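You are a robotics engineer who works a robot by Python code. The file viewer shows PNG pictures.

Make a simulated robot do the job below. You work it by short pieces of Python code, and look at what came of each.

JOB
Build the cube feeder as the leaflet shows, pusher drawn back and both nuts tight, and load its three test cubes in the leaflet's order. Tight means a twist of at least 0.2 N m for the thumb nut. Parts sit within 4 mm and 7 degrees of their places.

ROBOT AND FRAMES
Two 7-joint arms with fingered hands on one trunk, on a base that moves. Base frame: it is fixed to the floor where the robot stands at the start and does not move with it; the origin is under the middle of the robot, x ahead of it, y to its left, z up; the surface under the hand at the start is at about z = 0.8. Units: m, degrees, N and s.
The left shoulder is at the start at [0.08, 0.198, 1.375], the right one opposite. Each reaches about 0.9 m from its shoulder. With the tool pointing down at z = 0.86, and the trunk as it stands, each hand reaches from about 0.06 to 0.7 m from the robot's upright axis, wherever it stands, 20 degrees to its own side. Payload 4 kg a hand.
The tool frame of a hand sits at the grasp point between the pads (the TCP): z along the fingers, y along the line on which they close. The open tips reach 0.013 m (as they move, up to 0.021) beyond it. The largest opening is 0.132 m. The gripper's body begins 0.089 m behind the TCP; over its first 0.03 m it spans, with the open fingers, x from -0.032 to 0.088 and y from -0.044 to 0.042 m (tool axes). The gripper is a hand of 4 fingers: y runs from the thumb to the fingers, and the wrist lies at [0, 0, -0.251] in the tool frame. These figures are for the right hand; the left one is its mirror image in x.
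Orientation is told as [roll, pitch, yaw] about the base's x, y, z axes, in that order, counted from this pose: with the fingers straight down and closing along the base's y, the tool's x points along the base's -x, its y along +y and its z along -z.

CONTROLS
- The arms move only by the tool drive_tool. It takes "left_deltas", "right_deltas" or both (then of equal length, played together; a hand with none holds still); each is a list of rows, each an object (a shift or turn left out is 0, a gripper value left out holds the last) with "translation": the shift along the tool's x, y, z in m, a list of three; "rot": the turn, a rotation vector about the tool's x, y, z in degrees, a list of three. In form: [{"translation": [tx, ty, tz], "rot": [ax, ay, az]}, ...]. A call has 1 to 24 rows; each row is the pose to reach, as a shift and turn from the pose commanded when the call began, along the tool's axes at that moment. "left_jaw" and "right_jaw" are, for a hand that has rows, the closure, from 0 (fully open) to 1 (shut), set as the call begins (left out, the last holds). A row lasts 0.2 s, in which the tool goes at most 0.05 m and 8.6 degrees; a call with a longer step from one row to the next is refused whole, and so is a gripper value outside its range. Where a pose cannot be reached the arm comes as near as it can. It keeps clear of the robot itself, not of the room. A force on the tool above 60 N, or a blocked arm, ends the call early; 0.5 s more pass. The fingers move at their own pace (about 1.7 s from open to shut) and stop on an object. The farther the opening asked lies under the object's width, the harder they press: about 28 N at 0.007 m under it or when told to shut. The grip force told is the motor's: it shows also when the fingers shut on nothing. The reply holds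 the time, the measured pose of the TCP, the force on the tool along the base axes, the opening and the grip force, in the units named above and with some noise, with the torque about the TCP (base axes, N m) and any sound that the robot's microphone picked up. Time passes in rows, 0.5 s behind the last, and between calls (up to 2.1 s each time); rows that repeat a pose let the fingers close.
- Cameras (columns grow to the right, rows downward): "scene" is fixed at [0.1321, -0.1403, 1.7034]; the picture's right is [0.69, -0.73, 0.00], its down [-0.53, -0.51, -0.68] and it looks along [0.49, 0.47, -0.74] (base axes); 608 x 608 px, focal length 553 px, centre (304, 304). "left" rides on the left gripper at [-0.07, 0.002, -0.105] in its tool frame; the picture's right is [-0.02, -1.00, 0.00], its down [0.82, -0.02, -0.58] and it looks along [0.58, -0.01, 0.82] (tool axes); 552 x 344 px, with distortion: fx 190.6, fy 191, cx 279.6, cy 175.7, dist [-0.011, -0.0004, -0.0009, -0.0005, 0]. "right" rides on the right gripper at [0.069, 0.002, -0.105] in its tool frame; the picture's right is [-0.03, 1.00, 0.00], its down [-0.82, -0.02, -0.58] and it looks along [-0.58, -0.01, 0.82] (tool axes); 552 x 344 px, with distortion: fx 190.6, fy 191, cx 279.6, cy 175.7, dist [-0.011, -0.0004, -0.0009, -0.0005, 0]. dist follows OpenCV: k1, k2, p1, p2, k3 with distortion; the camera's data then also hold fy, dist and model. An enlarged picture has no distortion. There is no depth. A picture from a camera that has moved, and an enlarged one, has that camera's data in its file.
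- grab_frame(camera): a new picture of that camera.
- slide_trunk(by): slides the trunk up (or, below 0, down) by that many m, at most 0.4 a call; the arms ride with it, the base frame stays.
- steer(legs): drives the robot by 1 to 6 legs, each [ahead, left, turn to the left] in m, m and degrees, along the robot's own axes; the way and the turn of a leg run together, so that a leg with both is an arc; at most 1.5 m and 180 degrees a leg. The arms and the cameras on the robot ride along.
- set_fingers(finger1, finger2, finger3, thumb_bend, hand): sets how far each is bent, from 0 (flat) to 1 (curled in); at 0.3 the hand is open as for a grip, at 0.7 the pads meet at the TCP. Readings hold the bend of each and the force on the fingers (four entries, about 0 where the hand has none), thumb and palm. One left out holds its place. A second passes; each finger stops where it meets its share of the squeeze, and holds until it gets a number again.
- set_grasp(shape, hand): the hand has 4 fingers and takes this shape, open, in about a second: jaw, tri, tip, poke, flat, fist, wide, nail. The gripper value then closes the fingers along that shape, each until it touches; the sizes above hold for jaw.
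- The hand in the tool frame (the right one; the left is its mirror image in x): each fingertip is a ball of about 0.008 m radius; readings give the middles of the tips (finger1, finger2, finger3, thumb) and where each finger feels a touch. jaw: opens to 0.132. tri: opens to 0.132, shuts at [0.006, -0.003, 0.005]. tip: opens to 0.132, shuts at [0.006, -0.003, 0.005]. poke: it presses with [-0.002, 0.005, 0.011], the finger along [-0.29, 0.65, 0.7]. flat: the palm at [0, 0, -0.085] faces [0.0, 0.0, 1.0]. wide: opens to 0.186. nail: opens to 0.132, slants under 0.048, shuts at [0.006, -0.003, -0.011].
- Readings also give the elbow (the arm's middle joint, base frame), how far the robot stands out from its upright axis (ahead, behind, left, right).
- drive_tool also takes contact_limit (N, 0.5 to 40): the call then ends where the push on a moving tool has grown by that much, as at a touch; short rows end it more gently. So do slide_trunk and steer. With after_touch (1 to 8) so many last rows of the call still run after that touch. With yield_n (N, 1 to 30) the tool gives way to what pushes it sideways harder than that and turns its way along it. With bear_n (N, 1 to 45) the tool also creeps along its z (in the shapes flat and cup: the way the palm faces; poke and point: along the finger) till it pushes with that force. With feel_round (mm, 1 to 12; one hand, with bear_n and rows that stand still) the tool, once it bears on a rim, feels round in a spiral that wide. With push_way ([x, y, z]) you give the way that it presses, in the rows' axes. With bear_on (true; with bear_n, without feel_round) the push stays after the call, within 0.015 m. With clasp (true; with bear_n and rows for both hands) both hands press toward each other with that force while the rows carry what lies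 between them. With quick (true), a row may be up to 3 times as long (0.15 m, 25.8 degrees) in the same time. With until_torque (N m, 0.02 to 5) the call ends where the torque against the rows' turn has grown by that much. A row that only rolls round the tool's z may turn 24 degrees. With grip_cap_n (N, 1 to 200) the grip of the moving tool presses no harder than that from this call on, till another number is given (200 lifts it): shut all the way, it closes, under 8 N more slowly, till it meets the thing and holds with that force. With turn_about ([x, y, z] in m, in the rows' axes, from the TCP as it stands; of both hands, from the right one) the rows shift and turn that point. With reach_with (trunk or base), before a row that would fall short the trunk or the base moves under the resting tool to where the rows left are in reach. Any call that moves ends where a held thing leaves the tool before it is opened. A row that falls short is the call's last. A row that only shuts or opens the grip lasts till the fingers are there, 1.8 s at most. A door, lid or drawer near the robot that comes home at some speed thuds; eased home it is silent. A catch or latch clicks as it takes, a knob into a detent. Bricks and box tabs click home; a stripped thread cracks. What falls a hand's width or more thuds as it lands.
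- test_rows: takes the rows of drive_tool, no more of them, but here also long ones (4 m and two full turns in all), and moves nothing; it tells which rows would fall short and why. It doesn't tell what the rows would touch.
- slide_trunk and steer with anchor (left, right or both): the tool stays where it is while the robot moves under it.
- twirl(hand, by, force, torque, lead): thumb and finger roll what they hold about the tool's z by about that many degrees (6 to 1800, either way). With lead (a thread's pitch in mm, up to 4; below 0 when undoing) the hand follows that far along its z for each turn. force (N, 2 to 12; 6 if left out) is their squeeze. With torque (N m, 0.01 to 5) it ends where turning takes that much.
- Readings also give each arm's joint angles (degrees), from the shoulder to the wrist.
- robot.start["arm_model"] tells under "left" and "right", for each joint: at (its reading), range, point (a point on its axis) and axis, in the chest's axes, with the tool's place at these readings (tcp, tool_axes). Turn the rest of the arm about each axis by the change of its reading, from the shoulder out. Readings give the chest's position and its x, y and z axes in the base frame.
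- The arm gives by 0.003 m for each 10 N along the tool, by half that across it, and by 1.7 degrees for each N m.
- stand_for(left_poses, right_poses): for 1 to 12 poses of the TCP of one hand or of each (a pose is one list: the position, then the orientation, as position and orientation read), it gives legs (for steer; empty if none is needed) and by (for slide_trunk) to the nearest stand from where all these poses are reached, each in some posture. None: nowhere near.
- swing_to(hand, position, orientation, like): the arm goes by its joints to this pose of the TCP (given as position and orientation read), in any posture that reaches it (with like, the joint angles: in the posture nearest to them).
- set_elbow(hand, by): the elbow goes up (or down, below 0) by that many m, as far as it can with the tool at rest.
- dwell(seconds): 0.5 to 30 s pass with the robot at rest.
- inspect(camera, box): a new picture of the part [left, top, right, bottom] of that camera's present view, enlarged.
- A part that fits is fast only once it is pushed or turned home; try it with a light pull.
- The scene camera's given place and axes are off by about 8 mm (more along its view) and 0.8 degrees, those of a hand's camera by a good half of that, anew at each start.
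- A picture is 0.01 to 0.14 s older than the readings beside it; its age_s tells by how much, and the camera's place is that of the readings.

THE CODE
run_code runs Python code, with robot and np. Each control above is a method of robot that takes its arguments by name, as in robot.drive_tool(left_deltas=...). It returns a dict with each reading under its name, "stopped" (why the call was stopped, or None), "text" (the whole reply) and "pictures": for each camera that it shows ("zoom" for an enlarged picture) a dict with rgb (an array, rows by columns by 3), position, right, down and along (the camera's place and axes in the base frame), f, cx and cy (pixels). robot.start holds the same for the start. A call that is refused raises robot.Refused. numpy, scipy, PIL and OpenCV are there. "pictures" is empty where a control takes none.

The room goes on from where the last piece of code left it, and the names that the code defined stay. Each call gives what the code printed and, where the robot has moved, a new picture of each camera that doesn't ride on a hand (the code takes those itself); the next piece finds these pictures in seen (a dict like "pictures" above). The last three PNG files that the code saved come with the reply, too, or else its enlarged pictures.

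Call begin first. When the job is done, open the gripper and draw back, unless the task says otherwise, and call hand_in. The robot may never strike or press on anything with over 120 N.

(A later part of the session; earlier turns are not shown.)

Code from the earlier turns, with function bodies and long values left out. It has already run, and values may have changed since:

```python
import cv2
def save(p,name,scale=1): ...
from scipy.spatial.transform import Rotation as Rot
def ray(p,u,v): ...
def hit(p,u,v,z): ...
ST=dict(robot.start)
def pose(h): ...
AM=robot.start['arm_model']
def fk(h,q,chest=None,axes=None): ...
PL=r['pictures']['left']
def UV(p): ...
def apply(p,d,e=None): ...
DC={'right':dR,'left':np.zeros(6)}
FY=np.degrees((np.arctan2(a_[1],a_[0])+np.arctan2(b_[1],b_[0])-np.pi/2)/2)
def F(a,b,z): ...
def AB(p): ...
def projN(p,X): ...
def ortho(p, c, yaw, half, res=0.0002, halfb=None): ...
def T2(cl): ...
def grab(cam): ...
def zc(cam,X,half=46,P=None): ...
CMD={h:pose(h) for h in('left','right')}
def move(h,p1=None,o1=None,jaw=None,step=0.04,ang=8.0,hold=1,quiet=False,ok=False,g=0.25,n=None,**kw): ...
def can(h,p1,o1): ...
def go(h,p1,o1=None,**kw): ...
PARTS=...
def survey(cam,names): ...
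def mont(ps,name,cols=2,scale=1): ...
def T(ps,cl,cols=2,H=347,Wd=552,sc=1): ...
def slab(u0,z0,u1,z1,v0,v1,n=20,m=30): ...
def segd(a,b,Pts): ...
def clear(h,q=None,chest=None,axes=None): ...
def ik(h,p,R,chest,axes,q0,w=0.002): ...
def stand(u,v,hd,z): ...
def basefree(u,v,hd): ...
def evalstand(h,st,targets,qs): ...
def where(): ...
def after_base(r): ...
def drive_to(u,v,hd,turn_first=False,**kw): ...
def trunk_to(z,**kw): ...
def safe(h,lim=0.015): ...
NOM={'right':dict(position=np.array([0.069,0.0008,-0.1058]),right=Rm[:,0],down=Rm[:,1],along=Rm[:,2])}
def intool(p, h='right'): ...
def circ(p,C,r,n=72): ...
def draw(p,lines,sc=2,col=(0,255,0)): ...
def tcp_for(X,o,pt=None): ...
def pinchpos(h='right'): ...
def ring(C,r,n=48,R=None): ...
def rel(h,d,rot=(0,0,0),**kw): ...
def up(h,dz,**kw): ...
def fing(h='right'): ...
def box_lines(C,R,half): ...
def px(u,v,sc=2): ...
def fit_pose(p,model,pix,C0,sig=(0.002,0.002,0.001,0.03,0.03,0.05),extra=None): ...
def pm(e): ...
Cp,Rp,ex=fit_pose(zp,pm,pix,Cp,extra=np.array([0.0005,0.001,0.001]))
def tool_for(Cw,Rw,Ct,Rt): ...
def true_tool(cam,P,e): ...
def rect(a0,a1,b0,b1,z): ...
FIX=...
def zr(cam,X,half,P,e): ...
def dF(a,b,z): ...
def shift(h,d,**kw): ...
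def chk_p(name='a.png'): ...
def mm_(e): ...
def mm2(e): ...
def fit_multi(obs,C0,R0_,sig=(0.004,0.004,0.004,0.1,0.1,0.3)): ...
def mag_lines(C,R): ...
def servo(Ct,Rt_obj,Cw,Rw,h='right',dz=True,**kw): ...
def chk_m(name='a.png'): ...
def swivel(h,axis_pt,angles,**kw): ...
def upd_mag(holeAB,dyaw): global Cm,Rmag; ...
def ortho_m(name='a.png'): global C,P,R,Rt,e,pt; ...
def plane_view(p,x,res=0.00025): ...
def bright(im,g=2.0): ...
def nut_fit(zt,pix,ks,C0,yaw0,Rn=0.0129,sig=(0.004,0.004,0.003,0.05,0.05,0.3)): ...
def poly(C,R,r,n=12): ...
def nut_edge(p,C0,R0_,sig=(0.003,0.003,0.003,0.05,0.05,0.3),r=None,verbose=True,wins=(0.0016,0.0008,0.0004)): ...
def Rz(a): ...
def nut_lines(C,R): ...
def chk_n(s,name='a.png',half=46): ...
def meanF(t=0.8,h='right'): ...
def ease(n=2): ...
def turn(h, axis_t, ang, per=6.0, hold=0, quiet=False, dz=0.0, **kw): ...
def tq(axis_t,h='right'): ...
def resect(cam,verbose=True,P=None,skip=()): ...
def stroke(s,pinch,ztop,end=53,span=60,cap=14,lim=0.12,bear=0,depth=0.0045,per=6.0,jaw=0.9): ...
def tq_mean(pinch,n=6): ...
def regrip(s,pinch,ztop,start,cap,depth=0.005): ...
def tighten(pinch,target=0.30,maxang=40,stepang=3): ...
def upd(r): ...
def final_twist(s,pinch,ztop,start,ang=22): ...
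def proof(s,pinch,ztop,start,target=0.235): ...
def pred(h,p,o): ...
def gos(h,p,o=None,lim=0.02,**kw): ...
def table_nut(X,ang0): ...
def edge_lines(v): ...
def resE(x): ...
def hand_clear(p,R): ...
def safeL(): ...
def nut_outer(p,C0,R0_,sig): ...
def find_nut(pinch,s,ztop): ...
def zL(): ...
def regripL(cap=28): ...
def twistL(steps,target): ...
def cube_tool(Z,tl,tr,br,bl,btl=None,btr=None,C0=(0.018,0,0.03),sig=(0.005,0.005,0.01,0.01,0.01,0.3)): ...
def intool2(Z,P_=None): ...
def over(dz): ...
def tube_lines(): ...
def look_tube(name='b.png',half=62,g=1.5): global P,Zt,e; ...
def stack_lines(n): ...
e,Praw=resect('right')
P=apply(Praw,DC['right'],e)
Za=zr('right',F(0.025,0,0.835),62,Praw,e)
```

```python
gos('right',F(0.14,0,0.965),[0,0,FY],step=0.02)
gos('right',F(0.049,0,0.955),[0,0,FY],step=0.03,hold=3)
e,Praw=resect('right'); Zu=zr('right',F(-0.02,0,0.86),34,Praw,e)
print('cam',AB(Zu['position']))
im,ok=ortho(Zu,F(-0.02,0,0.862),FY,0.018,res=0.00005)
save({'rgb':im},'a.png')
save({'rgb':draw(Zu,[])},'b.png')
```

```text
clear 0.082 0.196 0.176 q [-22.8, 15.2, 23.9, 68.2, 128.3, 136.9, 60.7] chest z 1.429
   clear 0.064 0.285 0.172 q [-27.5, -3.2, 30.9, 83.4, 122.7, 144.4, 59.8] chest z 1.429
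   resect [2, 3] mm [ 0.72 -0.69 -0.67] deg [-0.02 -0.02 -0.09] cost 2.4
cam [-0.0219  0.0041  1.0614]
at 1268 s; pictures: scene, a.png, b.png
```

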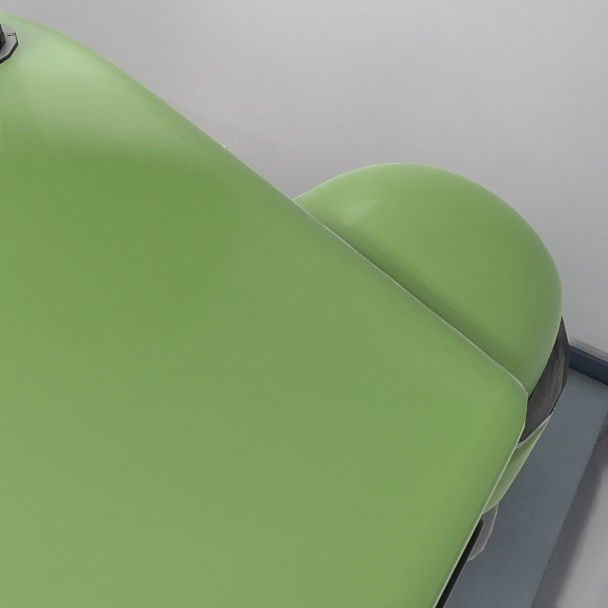

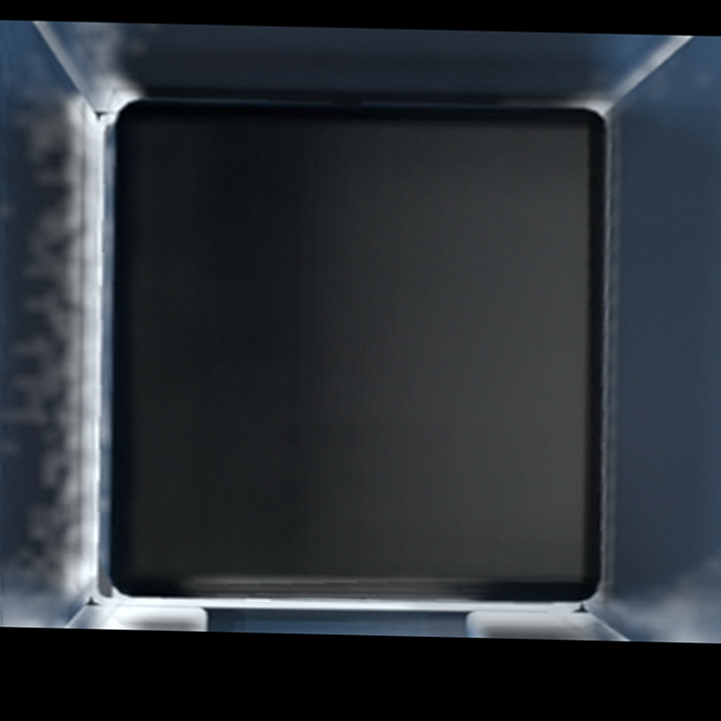

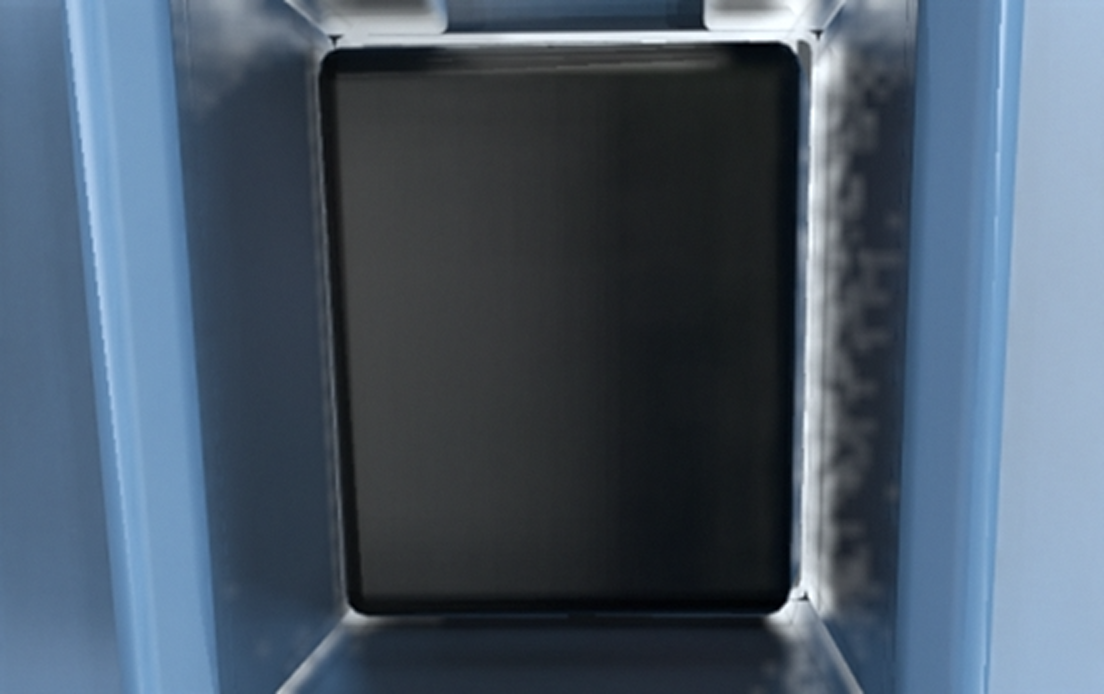

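```python
gos('right',F(0.02,0,0.99),[0,0,FY],step=0.03)
drive_to(0.02,0.102,0)
print(UV(pose('right')[0]),UV(pose('left')[0]))
def tiltR(th,yaw=FY):  # fingers lean toward +a by th degrees
    return Rz(yaw)@Rot.from_euler('y',-th,degrees=True).as_matrix()@np.diag([-1.,1,-1])
mcam=apply(NOM['right'],DC['right'])['position']; print(mcam)
for th in(45,60,75):
    R=tiltR(th); p=F(-0.235,0,0.828)-R@mcam
    print(th,R[:,2].round(2),AB(p),can('right',p,R),pred('right',p,R))
    q,e_=ik('right',p,R,np.array(ST['chest position']),np.array(ST['chest axes']),np.array(ST['right_joint angles'],float))
    pts,t,R_=fk('right',q); print(np.round(q),[UV(x) for x in pts[2:]])
```

```text
clear 0.065 0.314 0.159 q [-29.7, -11.7, 42.7, 85.2, 112.4, 156.6, 51.3] chest z 1.429
stand [ 0.023  0.1   -0.7    1.43 ] stop None []
[0.4274 0.0864 0.9902] [0.1247 0.68   0.9387]
[ 0.0724  0.0044 -0.1076]
45 [ 0.7   0.11 -0.71] [-0.1077 -0.0044  0.8031] True (np.float64(0.0), np.float64(0.083), np.float64(0.47))
[-44. -20.  19.  75. 123.  54. 143.] [array([ 0.0584, -0.136 ,  1.273 ]), array([ 0.0808, -0.1147,  1.104 ]), array([ 0.1404, -0.0572,  1.0411]), array([0.2833, 0.0806, 0.9808]), array([0.3328, 0.0806, 0.9313])]
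60 [ 0.86  0.13 -0.5 ] [-0.1056 -0.0044  0.8369] True (np.float64(0.0), np.float64(0.09), np.float64(0.475))
[-51. -24.  20.  73.  98.  54. 167.] [array([ 0.0576, -0.1475,  1.2766]), array([ 0.0731, -0.129 ,  1.1066]), array([ 0.1226, -0.0688,  1.0376]), array([0.2455, 0.0806, 0.9625]), array([0.3061, 0.0806, 0.9275])]
NO: right hand would fall short: row 10 (row 10: joint 7 at its end (1 is at the shoulder); short by 0.008 m and 5.0 degrees; another posture of the arm reaches the last pose; with reach_with the robot looks for a place from which the rows are in reach)
right fingertips at the last pose, as now bent (base frame): [[0.432, 0.202, 0.852], [0.442, 0.203, 0.886], [0.459, 0.097, 0.886], [0.448, 0.095, 0.851]]
75 [ 0.96  0.14 -0.26] [-0.1123 -0.0044  0.8701] False (np.float64(5.1), np.float64(0.102), np.float64(0.484))
[-58.  -9. -12.  90.  82.  65. 172.] [array([ 0.0861, -0.1176,  1.2646]), array([ 0.0719, -0.1403,  1.095 ]), array([ 0.1142, -0.0744,  1.0265]), array([0.2189, 0.0888, 0.9525]), array([0.285 , 0.0865, 0.9297])]
at 1273 s; pictures: scene
```

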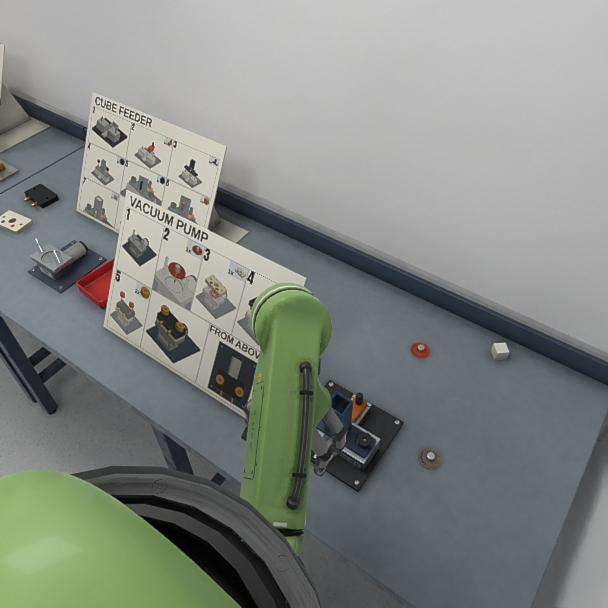

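```python
R=tiltR(60); p=F(-0.252,0,0.830)-R@mcam; print(AB(p))
gos('right',p+[0,0,0.11],R,step=0.03)
gos('right',p+[0,0,0.04],R,step=0.02,contact_limit=5)
gos('right',p,R,step=0.01,contact_limit=4,hold=3)
P=grab('right'); print(AB(P['position']),ST['right_contact_force'])
save({'rgb':draw(P,FIX)},'a.png')
Zf=zc('right',F(-0.033,0,0.835),40,P)
save({'rgb':bright(draw(Zf,[]),1.3)},'b.png')
```

```text
[-0.1226 -0.0044  0.8389]
   clear 0.135 0.491 0.106 q [-54.5, -23.2, 3.9, 110.5, 106.7, 70.4, 139.6] chest z 1.4301
   clear 0.113 0.493 0.116 q [-54.6, -18.0, -1.5, 98.1, 102.2, 62.3, 155.1] chest z 1.4303
   clear 0.101 0.493 0.128 q [-54.7, -14.1, -4.4, 89.9, 98.3, 58.5, 164.5] chest z 1.4303
[-0.2497  0.001   0.8283] [0.3, 0.6, -0.1]
at 1281 s; pictures: scene, a.png, b.png
```

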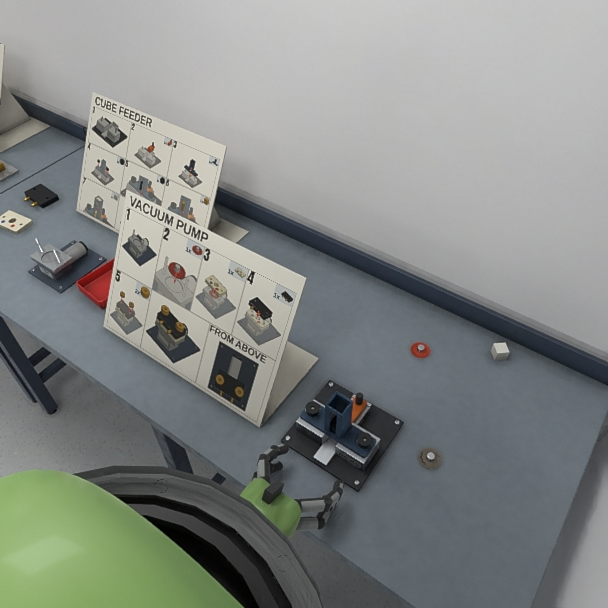

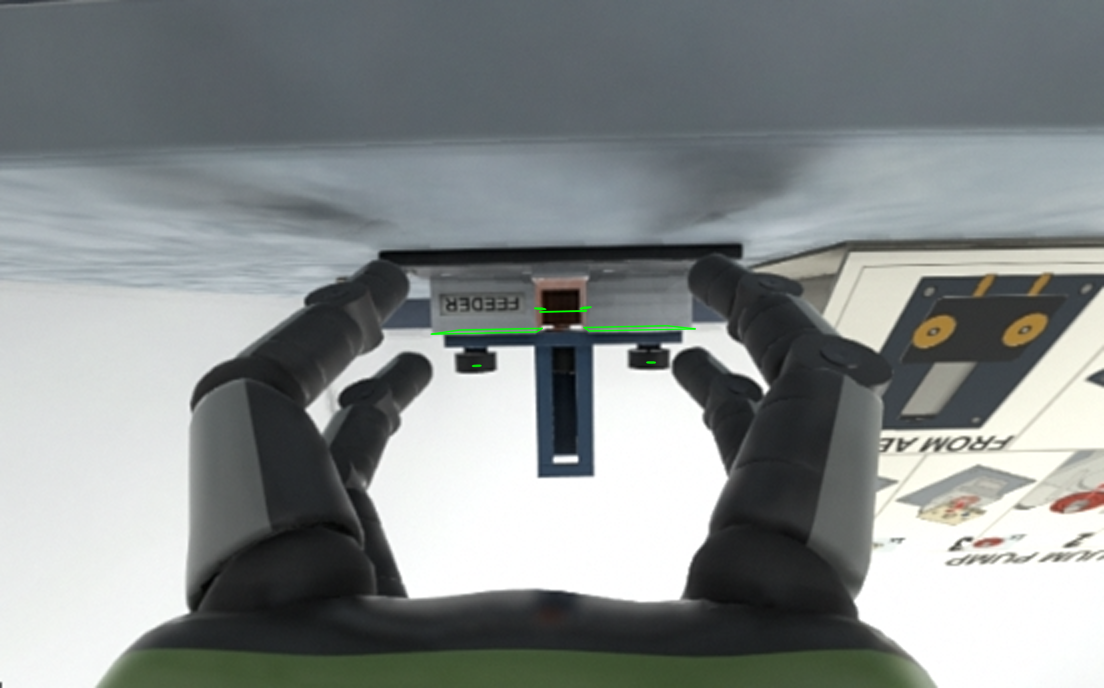

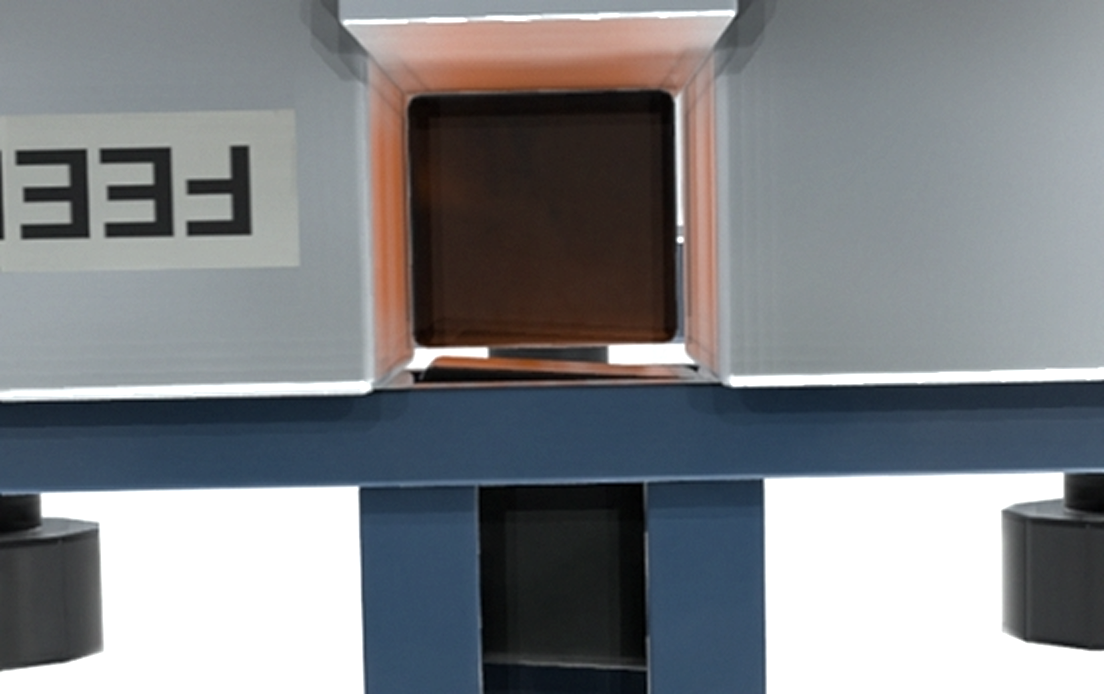

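```python
Zf=zc('right',F(-0.033,0,0.83),28,P)
im=cv2.resize(Zf['rgb'][::-1,::-1].copy(),None,fx=2,fy=2,interpolation=cv2.INTER_CUBIC)
im=(255*(im/255.)**0.7).astype(np.uint8)
save({'rgb':im},'a.png'); print(Zf['f'],Zf['rgb'].shape)
```

```text
1879.2 (347, 552, 3)
at 1281 s; pictures: a.png
```

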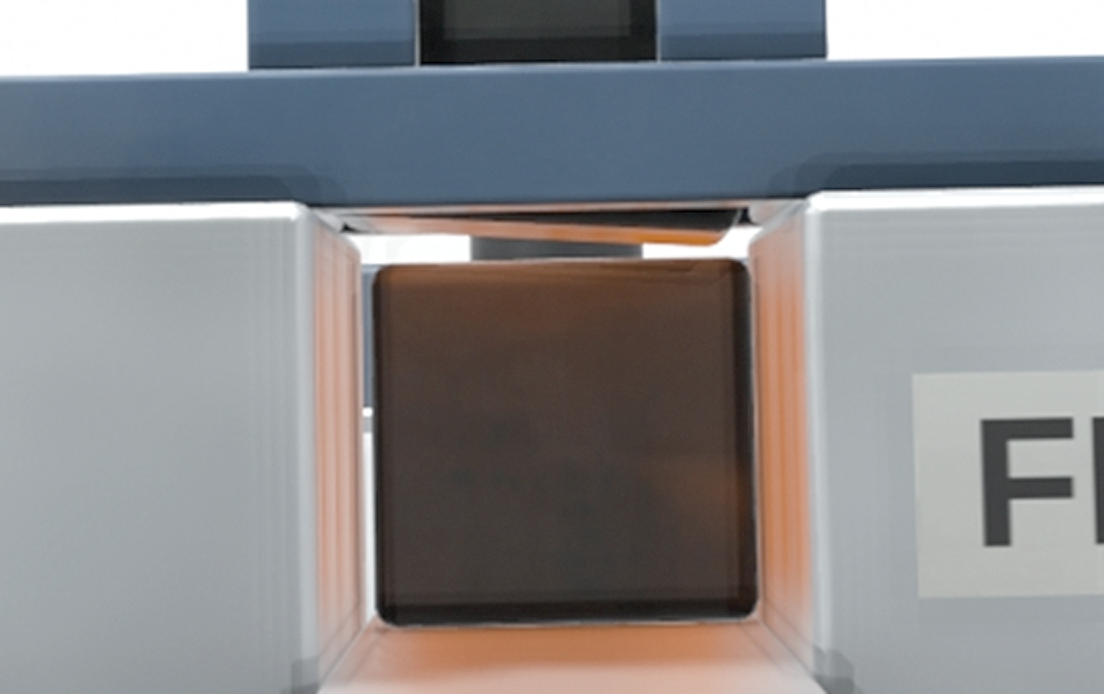

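```python
gos('right',CMD['right'][0]+[0,0,0.05],step=0.015)
gos('right',CMD['right'][0]+dF(-0.03,0,0.07),step=0.03)
r=upd(robot.set_grasp(shape='jaw',hand='right'))
FK={}; ims=[]
for bnd in (0.0,0.15,0.3,0.45,0.6,0.8,1.0):
    r=upd(robot.set_fingers(hand='right',finger1=bnd,finger2=0.3,finger3=0.3,thumb_bend=0.3))
    r=upd(robot.dwell(seconds=0.5))
    Pk=intool(grab('right')); FK[bnd]=(r['right_fingertips'][0],Pk)
    print(bnd,r['right_bend'],r['right_fingertips'],r['right_finger forces'])
def side(p,x,res=0.0003,y0=-0.02,y1=0.09,z0=-0.10,z1=0.03):
    ys=np.arange(y0,y1,res); zs=np.arange(z0,z1,res); Y,Z=np.meshgrid(ys,zs)
    uv=projN(p,np.stack([np.full_like(Y,x),Y,Z],-1)).astype(np.float32); im=cv2.remap(p['rgb'],uv[...,0],uv[...,1],cv2.INTER_CUBIC)
    im=(255*(im/255.)**0.7).astype(np.uint8)
    for y in np.arange(np.ceil(y0*100)/100,y1,0.01):
        for z in np.arange(np.ceil(z0*100)/100,z1,0.01):
            cv2.drawMarker(im,(int(round((y-y0)/res)),int(round((z-z0)/res))),(0,255,0) if abs(y)<1e-6 or abs(z)<1e-6 else (255,60,60),cv2.MARKER_CROSS,3,1)
    return im
ks=list(FK)
mont([side(FK[k][1],0.028) for k in ks[:3]],'a.png',cols=3)
mont([side(FK[k][1],0.028) for k in ks[3:6]],'b.png',cols=3)
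mont([side(FK[k][1],0.028) for k in ks[6:]],'c.png',cols=1)
```

```text
clear 0.117 0.494 0.113 q [-54.7, -19.4, -0.1, 100.0, 103.1, 63.4, 152.7] chest z 1.4303
   clear 0.164 0.525 0.083 q [-61.8, -27.4, 5.7, 113.7, 102.0, 78.3, 140.8] chest z 1.4303
0.0 [0.07, 0.3, 0.3, 0.23] [[0.0176, 0.0983, -0.0089], [-0.0175, 0.0732, 0.0052], [-0.0183, -0.0737, 0.0051], [0.0187, -0.0751, 0.005]] [0.1, 0.1, 0.0, 0.1, 0.1, 0.0]
0.15 [0.15, 0.3, 0.3, 0.26] [[0.0183, 0.0898, -0.0029], [-0.0175, 0.0732, 0.0052], [-0.0183, -0.0737, 0.0051], [0.0193, -0.0731, 0.0047]] [0.0, 0.0, 0.1, 0.1, 0.0, 0.1]
0.3 [0.3, 0.3, 0.3, 0.31] [[0.0175, 0.0742, 0.0048], [-0.0175, 0.0732, 0.0052], [-0.0183, -0.0737, 0.0051], [0.0193, -0.0731, 0.0047]] [0.0, 0.0, 0.0, 0.0, 0.0, 0.0]
0.45 [0.41, 0.3, 0.3, 0.31] [[0.0179, 0.0559, 0.0058], [-0.0175, 0.0732, 0.0052], [-0.0183, -0.0737, 0.0051], [0.0193, -0.0731, 0.0047]] [0.0, 0.1, 0.0, 0.0, 0.0, 0.0]
0.6 [0.6, 0.3, 0.3, 0.32] [[0.0178, 0.0249, 0.0048], [-0.0175, 0.0732, 0.0052], [-0.0183, -0.0737, 0.0051], [0.0192, -0.0761, 0.0054]] [0.2, 0.0, 0.1, 0.1, 0.1, 0.1]
0.8 [0.8, 0.3, 0.3, 0.3] [[0.0184, -0.0076, -0.0091], [-0.0175, 0.0732, 0.0052], [-0.0183, -0.0737, 0.0051], [0.0191, -0.0771, 0.0049]] [0.0, 0.1, 0.0, 0.1, 0.0, 0.1]
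1.0 [0.93, 0.3, 0.3, 0.3] [[0.0186, -0.0232, -0.0291], [-0.0175, 0.0732, 0.0052], [-0.0183, -0.0737, 0.0051], [0.0193, -0.0778, 0.0046]] [0.1, 0.1, 0.0, 0.0, 0.0, 0.0]
at 1295 s; pictures: scene, a.png, b.png, c.png
```

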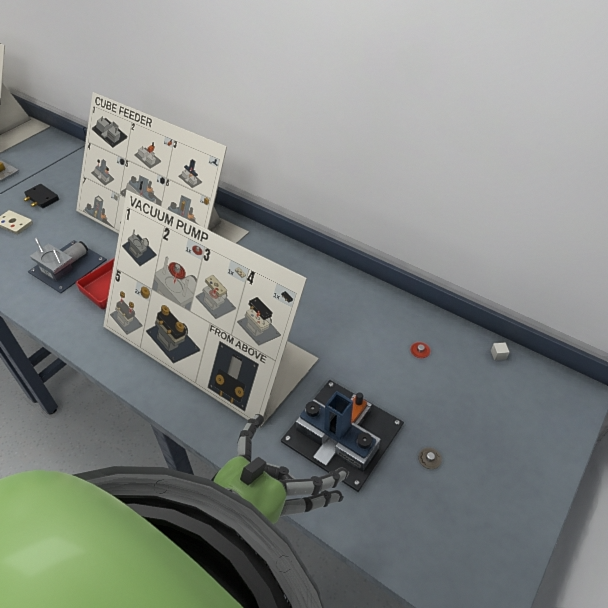

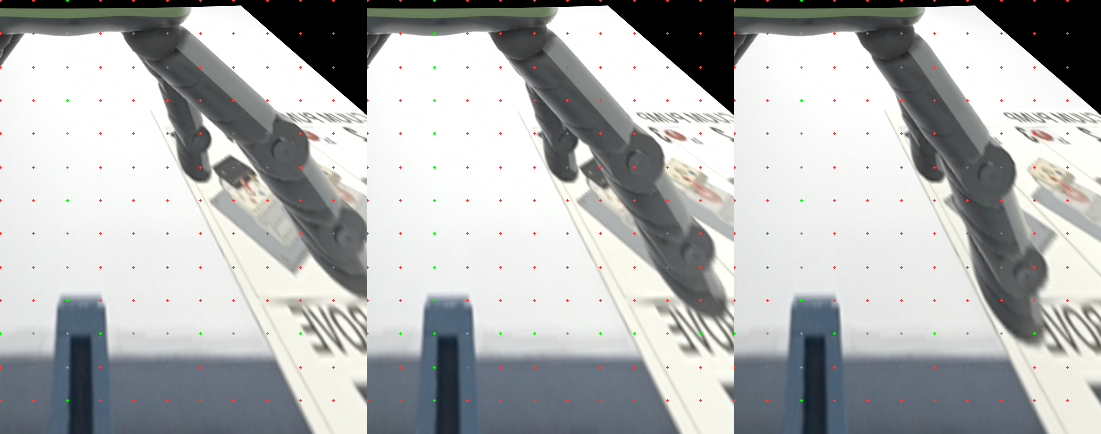

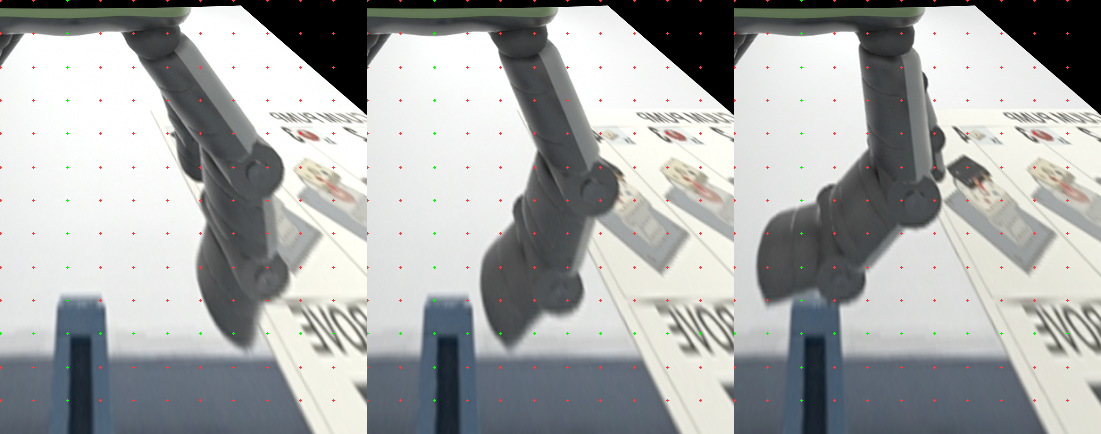

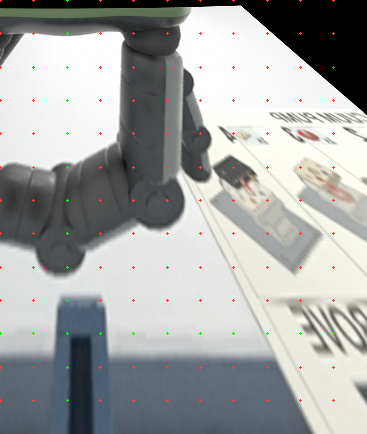

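```python
r=upd(robot.set_fingers(hand='right',finger1=0.3))
def pokeR(th,sg): return tiltR(th)@Rz(90*sg)
for sg in(1,-1):
    for th in(70,76,82):
        R=pokeR(th,sg); low=np.sign(-R[2,1]); tipt=np.array([0.018,low*0.041,0.005])
        p=F(-0.022,0,0.828)-R@tipt
        res=[]
        for st in [(0.023,0.1,-0.7,1.43),(0.023,0.1,-0.7,1.33),(0.023,0.1,-0.7,1.23),(0.023,0.2,-0.7,1.33),(0.023,0.2,-0.7,1.23)]:
            C,Ax=stand(*st); q,e_=ik('right',p,R,C,Ax,np.array(ST['right_joint angles'],float)); res.append((round(e_,1),np.round(q).astype(int).tolist()))
        print(sg,th,'x',(Rz(-FY)@R[:,0]).round(2),'low',low,AB(p)); [print('    ',x) for x in res]
print([ (j['range']) for j in AM['right']['joints']] if 'joints' in AM['right'] else AM['right'])
```

```text
1 70 x [-0.  1. -0.] low -1.0 [-0.0127 -0.018   0.8682]
     (np.float64(27.5), [-22, -3, -12, 98, 164, 34, 172])
     (np.float64(21.5), [-22, -7, -12, 116, 164, 43, 172])
     (np.float64(17.4), [-26, -4, -12, 131, 150, 65, 172])
     (np.float64(12.4), [-11, -11, -12, 118, 164, 38, 172])
     (np.float64(6.9), [-10, -12, -12, 133, 163, 48, 172])
1 76 x [-0.  1. -0.] low -1.0 [-0.0169 -0.018   0.869 ]
     (np.float64(30.9), [-22, -4, -12, 97, 164, 27, 172])
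     (np.float64(24.3), [-22, -8, -12, 115, 164, 36, 172])
     (np.float64(19.7), [-22, -9, -12, 129, 164, 44, 172])
     (np.float64(16.3), [-11, -13, -12, 118, 164, 32, 172])
     (np.float64(9.4), [-11, -14, -12, 132, 164, 41, 172])
1 82 x [-0.  1. -0.] low -1.0 [-0.0212 -0.018   0.8693]
     (np.float64(34.3), [-22, -5, -12, 96, 164, 20, 172])
     (np.float64(27.4), [-23, -10, -12, 114, 164, 29, 172])
     (np.float64(21.8), [-23, -11, -12, 128, 164, 37, 172])
     (np.float64(20.3), [-11, -14, -12, 116, 164, 26, 172])
     (np.float64(12.9), [-11, -16, -12, 132, 164, 35, 172])
-1 70 x [-0. -1. -0.] low 1.0 [-0.0127  0.018   0.8682]
     (np.float64(0.0), [-43, 0, -4, 74, 86, 46, 85])
     (np.float64(0.0), [-43, -9, 3, 95, 104, 53, 56])
     (np.float64(0.0), [-43, -12, 10, 109, 112, 66, 33])
     (np.float64(0.0), [-26, -18, 3, 103, 120, 35, 47])
     (np.float64(0.0), [-26, -21, 10, 118, 132, 51, 22])
-1 76 x [-0. -1. -0.] low 1.0 [-0.0169  0.018   0.869 ]
     (np.float64(0.0), [-45, 2, -6, 69, 70, 50, 99])
     (np.float64(0.0), [-45, -9, 1, 92, 91, 52, 69])
     (np.float64(0.0), [-45, -13, 8, 107, 104, 60, 44])
     (np.float64(0.0), [-27, -19, 2, 100, 101, 31, 68])
     (np.float64(0.0), [-27, -23, 8, 116, 123, 42, 36])
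-1 82 x [-0. -1. -0.] low 1.0 [-0.0212  0.018   0.8693]
     (np.float64(0.0), [-46, 5, -8, 62, 56, 56, 110])
     (np.float64(0.0), [-46, -8, -1, 88, 78, 52, 82])
     (np.float64(0.0), [-46, -13, 7, 105, 94, 56, 56])
     (np.float64(0.0), [-28, -17, -1, 97, 78, 31, 91])
     (np.float64(0.0), [-28, -24, 6, 114, 109, 36, 53])
{'at': [-27.63, -35.86, 89.47, 64.34, 106.37, 163.29, 44.0], 'range': [[-107.0, 107.0], [-66.0, 124.0], [-26.0, 95.0], [2.0, 147.0], [-164.0, 164.0], [-164.0, 164.0], [-172.0, 172.0]], 'point': [[0.0782, -0.1983, 0.1002], [0.0783, -0.1983, 0.0001], [-0.0087, -0.2438, -0.1361], [0.1301, -0.1712, -0.2065], [0.2214, -0.1234, -0.1925], [0.3837, -0.0384, -0.095], [0.3838, -0.0383, -0.165]], 'axis': [[0.0012, 0.0005, -1.0], [0.4637, -0.886, 0.0001], [0.4637, -0.886, 0.0001], [0.4637, -0.886, 0.0001], [0.7821, 0.4094, 0.4698], [0.6239, 0.6019, -0.4985], [0.0019, 0.0008, -1.0]], 'slides': [False, False, False, False, False, False, False], 'tcp': [0.3842, -0.0382, -0.3463], 'tool_axes': [[-1.0, 0.0001, -0.0019], [0.0001, 1.0, 0.0008], [0.0019, 0.0008, -1.0]]}
at 1297 s; pictures: scene
```

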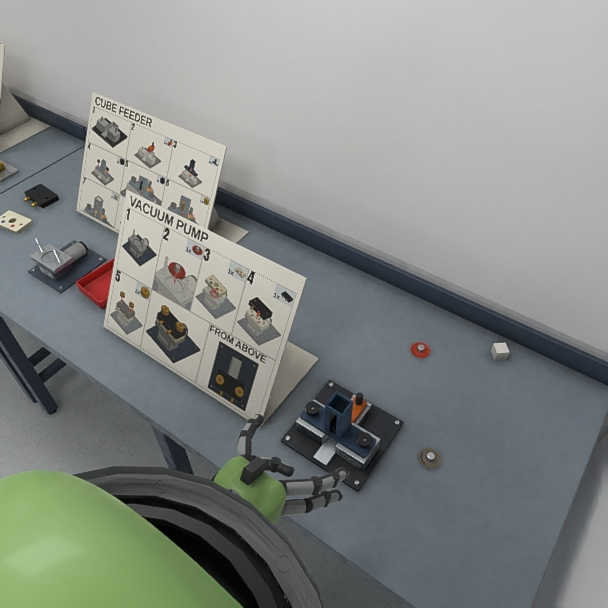

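```python
Rk=pokeR(78,-1); tipt=np.array([0.018,0.041,0.005])
gos('right',F(-0.10,0,0.91)-Rk@tipt,Rk,step=0.02,ang=7)
for k in range(2):
    r=upd(robot.set_fingers(hand='right',finger1=0.5,finger2=1.0,finger3=0.0,thumb_bend=0.0))
r=upd(robot.dwell(seconds=1.0)); fing()
P=grab('right'); Pk=intool(P)
save({'rgb':draw(P,FIX)},'a.png')
pt,Rr=pose('right'); Zk=zc('right',pt+Rr@np.array([0.022,0.047,-0.015]),70,P)
save({'rgb':bright(draw(Zk,[]),1.3)},'b.png')
```

```text
clear 0.104 0.47 0.129 q [-57.9, -18.2, 4.9, 91.9, 78.6, 65.9, 77.8] chest z 1.4303
   fingers [0.0, 0.1, 0.0, 0.0, 0.0, 0.0] [0.5, 0.82, 0.0, 0.12] [[0.0183, 0.0414, 0.005], [-0.0177, -0.0135, -0.01], [-0.0184, -0.1035, -0.0137], [0.0176, -0.103, -0.0132]] w 0.1302 g 0.1
at 1304 s; pictures: scene, a.png, b.png
```

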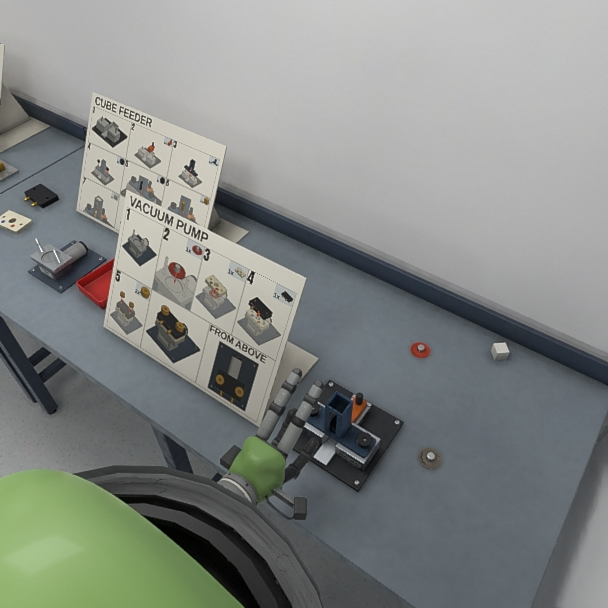

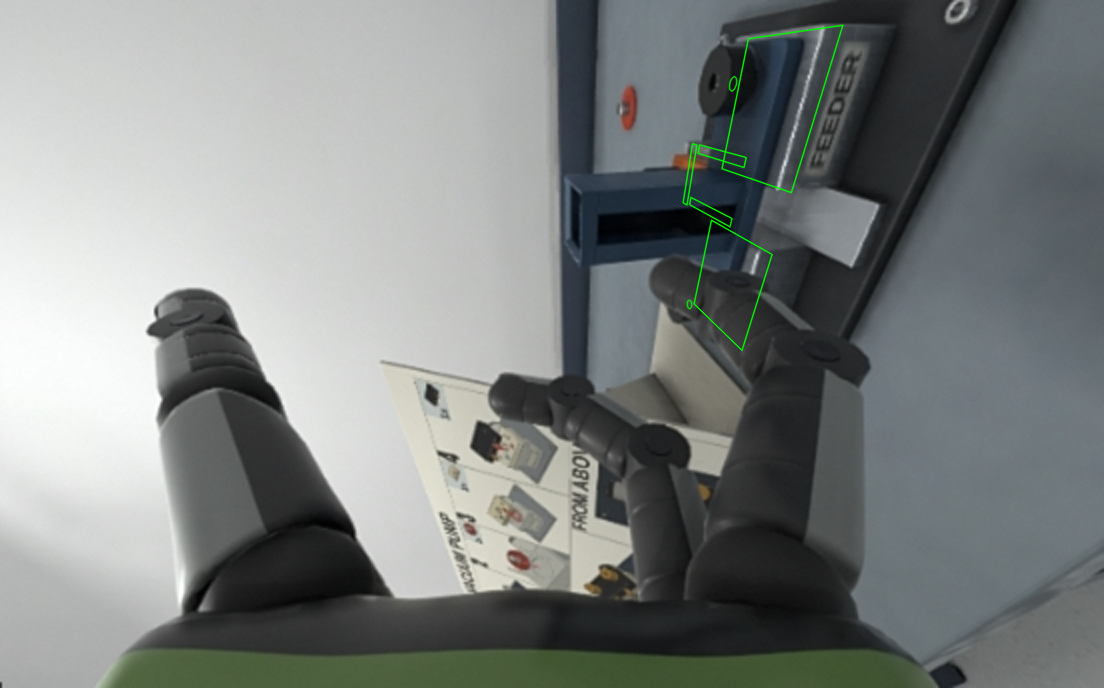

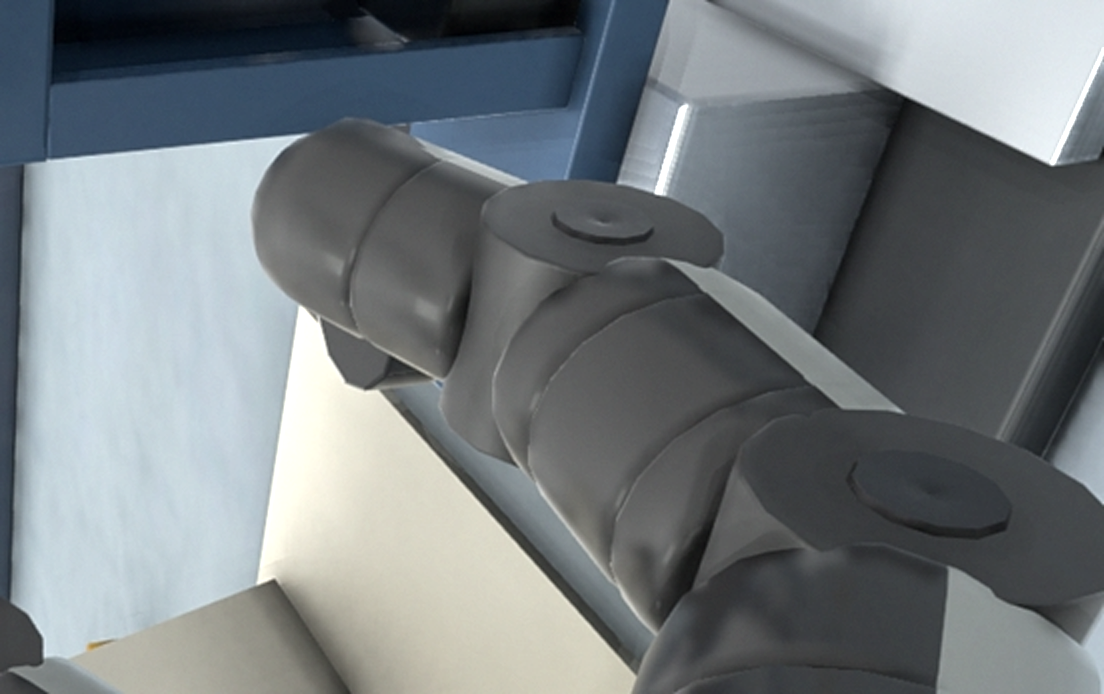

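```python
for k in range(2):
    r=upd(robot.set_fingers(hand='right',finger2=1.0)); fing()
tipt=np.array([0.018,0.0414,0.005])
def tip_now():
    pt,Rr=pose('right'); return AB(pt+Rr@np.array(ST['right_fingertips'][0]))
gos('right',F(-0.085,0,0.86)-Rk@tipt,Rk,step=0.015,contact_limit=3)
gos('right',F(-0.068,0,0.832)-Rk@tipt,Rk,step=0.006,contact_limit=3,hold=3)
fing(); print(tip_now(),ST['right_contact_force'])
P=grab('right'); save({'rgb':draw(P,FIX)},'a.png')
Zk=zc('right',F(-0.05,-0.005,0.83),85,P)
save({'rgb':bright(draw(Zk,FIX),1.3)},'b.png')
```

```text
fingers [0.1, 0.0, 0.0, 0.1, 0.0, 0.0] [0.5, 0.9, 0.0, 0.15] [[0.0183, 0.0414, 0.005], [-0.0177, -0.0219, -0.0228], [-0.0184, -0.1035, -0.0137], [0.0182, -0.1039, -0.013]] w 0.131 g 0.1
   fingers [0.1, 0.0, 0.0, 0.1, 0.0, 0.0] [0.5, 0.95, 0.0, 0.15] [[0.0183, 0.0414, 0.005], [-0.0184, -0.0231, -0.0347], [-0.0184, -0.1035, -0.0137], [0.0182, -0.1039, -0.013]] w 0.131 g 0.0
   clear 0.078 0.455 0.15 q [-54.8, -11.3, 0.4, 80.3, 72.6, 61.7, 90.4] chest z 1.4303
   clear 0.064 0.44 0.163 q [-52.0, -6.0, -2.3, 72.3, 68.0, 58.9, 98.2] chest z 1.4303
   fingers [0.2, 0.0, 0.0, 0.0, 0.1, 0.0] [0.5, 1.0, 0.0, 0.15] [[0.0183, 0.0414, 0.005], [-0.0179, -0.0203, -0.0435], [-0.0184, -0.1035, -0.0137], [0.0182, -0.1039, -0.013]] w 0.131 g 0.0
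[-0.0676 -0.0014  0.8325] [0.4, -0.6, 0.8]
at 1311 s; pictures: scene, a.png, b.png
```

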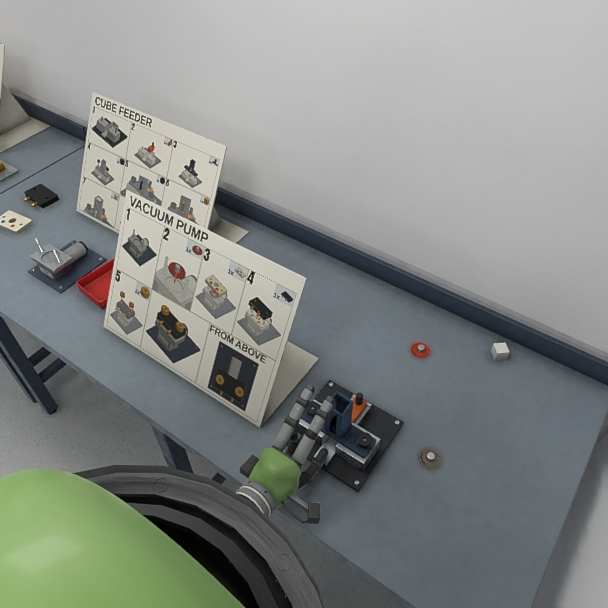

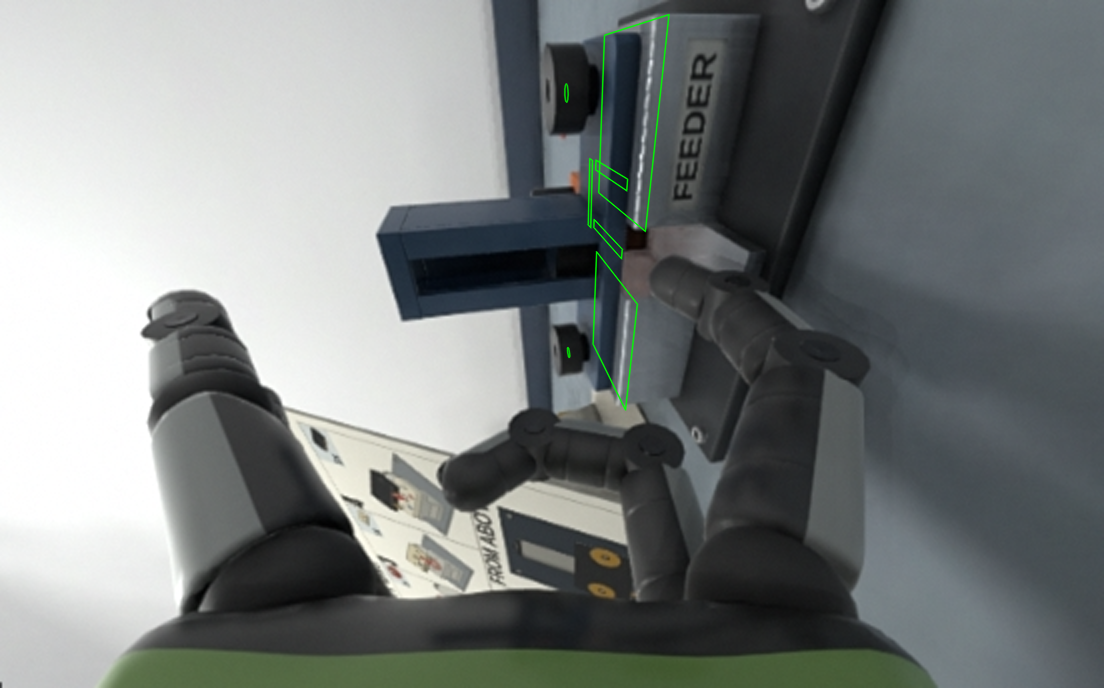

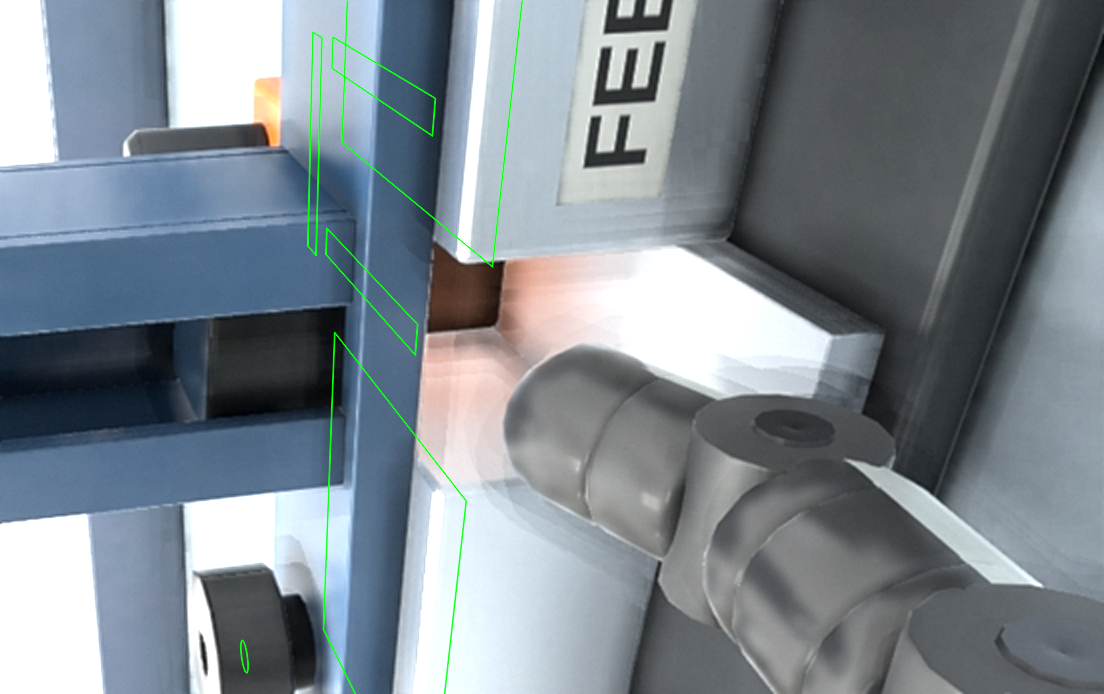

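```python
def plane_a(Z,u,v,a):
    o,d=ray(Z,*px(u,v)); n=dF(1,0,0); t=((F(a,0,0)-o)@n)/(d@n); return AB(o+t*d)
print('cam',AB(Zk['position']))
for nm,(u,v),a in [('R top',(469,266),-0.048),('L top',(442,492),-0.048),('tube R',(353,211),-0.0368),('tube L',(343,483),-0.0368),('plate bot',(428,320),-0.0393),('plate top',(366,300),-0.0393),('R floor',(683,244),-0.048),('R base',(728,238),-0.048)]:
    print(nm,plane_a(Zk,u,v,a),plane_a(Zk,u,v,a+0.002))
# finger pins in tool frame for several side offsets
T=intool2(Zk)
for nm,(u,v) in [('DIP',(795,425)),('PIP',(1076,650))]:
    o,d=ray(T,*px(u,v))
    print(nm,[ (o+d*(x-o[0])/d[0]).round(4) for x in (0.027,0.028,0.029,0.030)])
# floor probe
z0=CMD['right'][0][2]
for k in range(14):
    move('right',CMD['right'][0]+[0,0,-0.001],step=0.001,hold=2,contact_limit=2,quiet=True,ok=True,g=0)
    print(k,tip_now(),round(CMD['right'][0][2]-z0,4),ST['right_finger forces'],ST['right_mean force'],ST['right_touch'][0])
    if ST['right_finger forces'][0]>0.4 or ST['right_mean force'][2]>0.6: break
```

```text
cam [-0.1691 -0.057   0.891 ]
R top [-0.048  -0.0142  0.8396] [-0.046  -0.0135  0.8387]
L top [-0.048   0.0125  0.8401] [-0.046   0.0136  0.8393]
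tube R [-0.0368 -0.0176  0.8491] [-0.0348 -0.017   0.8484]
tube L [-0.0368  0.0159  0.8488] [-0.0348  0.017   0.8481]
plate bot [-0.0393 -0.0053  0.8403] [-0.0373 -0.0045  0.8395]
plate top [-0.0393 -0.0084  0.8479] [-0.0373 -0.0076  0.8472]
R floor [-0.048  -0.0146  0.8152] [-0.046  -0.0138  0.8139]
R base [-0.048  -0.0148  0.8099] [-0.046  -0.0141  0.8085]
DIP [array([ 0.027 ,  0.0519, -0.0124]), array([ 0.028 ,  0.0509, -0.0145]), array([ 0.029 ,  0.0498, -0.0166]), array([ 0.03  ,  0.0488, -0.0187])]
PIP [array([ 0.027 ,  0.0569, -0.0452]), array([ 0.028 ,  0.0558, -0.0465]), array([ 0.029 ,  0.0546, -0.0479]), array([ 0.03  ,  0.0534, -0.0493])]
0 [-0.0676 -0.0017  0.8311] -0.001 [0.1, 0.1, 0.0, 0.0, 0.0, 0.0] [0.2, 0.31, 0.3] [0.0192, 0.0132, 0.0055]
1 [-0.0674 -0.002   0.8306] -0.002 [0.1, 0.1, 0.1, 0.0, 0.0, 0.1] [0.05, 0.31, -0.49] [0.0192, 0.0132, 0.0055]
2 [-0.0685 -0.0009  0.8299] -0.003 [0.1, 0.0, 0.0, 0.1, 0.0, 0.1] [-0.44, 0.28, 0.02] [0.0192, 0.0132, 0.0055]
3 [-0.0666 -0.002   0.8273] -0.004 [0.1, 0.0, 0.1, 0.0, 0.0, 0.1] [-0.28, -0.2, 0.23] [0.0192, 0.0132, 0.0055]
4 [-0.0673 -0.0012  0.8277] -0.005 [0.0, 0.0, 0.0, 0.1, 0.0, 0.0] [-0.39, 0.04, 0.22] [0.0192, 0.0132, 0.0055]
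5 [-0.0683 -0.0015  0.8258] -0.006 [0.0, 0.0, 0.0, 0.2, 0.1, 0.0] [0.21, -0.05, -0.42] [0.0192, 0.0132, 0.0055]
6 [-0.0663 -0.002   0.8246] -0.007 [1.3, 0.0, 0.0, 0.1, 0.1, 0.0] [-0.4, -0.09, 0.57] [0.0182, 0.0537, -0.0009]
at 1317 s; pictures: scene
```

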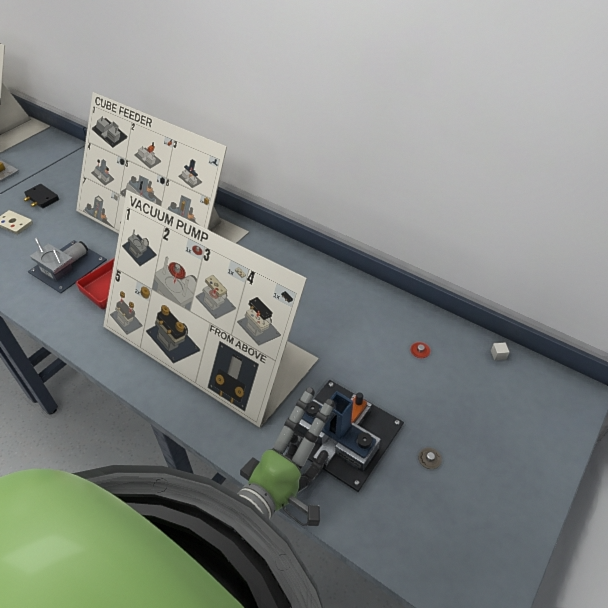

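```python
def tipcmd(): return AB(CMD['right'][0]+CMD['right'][1]@tipt)
def st_(d,n=1,lim=0.5,hold=2,tag=''):
    for k in range(n):
        r=move('right',CMD['right'][0]+dF(*d),step=0.002,hold=hold,contact_limit=2.5,quiet=True,ok=True,g=0)
        ff=ST['right_finger forces']; print(tag,k,'cmd',tipcmd(),'read',tip_now(),ff,ST['right_mean force'],ST['right_touch'][0] if ff[0]>0.25 else '')
        if r['stopped'] or max(ff)>lim: return False
    return True
print(tipcmd())
st_((0,0.0008,0.004),lim=3)
ok=st_((0.005,0,0),n=6)
P=grab('right'); Zk=zc('right',F(-0.045,-0.005,0.84),85,P)
save({'rgb':bright(draw(Zk,[]),1.3)},'b.png')
```

```text
[-0.0679 -0.0003  0.8251]
 0 cmd [-0.0679  0.0005  0.8291] read [-0.068  -0.0008  0.8286] [0.1, 0.0, 0.0, 0.1, 0.0, 0.0] [0.12, 0.26, 0.03] 
 0 cmd [-0.0629  0.0005  0.8291] read [-0.0647 -0.0008  0.8277] [0.0, 0.1, 0.0, 0.0, 0.1, 0.0] [0.03, 0.36, -0.33] 
right t 1320.5 stop stopped in row 3 (right hand): the force on the tool changed by as much as was asked; the commanded pose now lies on the row's line, as far along as the tool got pos [0.4897, 0.1785, 0.8698] ori [-78.1, 0.1, 98.5] F [-1.2, 0.4, 0.4] M [-0.01, 0.04, 0.0] w 0.1311 g 0.2
    right joints allow a turn about the tool's z of: [70.0, -280.0] | stopped in row 3 (right hand): the force on the tool changed by as much as was asked; the commanded pose now lies on the row's line, as far along as the tool got
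 1 cmd [-0.0615  0.0002  0.8283] read [-0.0609  0.      0.8283] [0.6, 0.1, 0.0, 0.0, 0.0, 0.0] [0.03, 0.36, -0.33] [0.0179, 0.0583, -0.0058]
at 1320 s; pictures: scene, b.png
```

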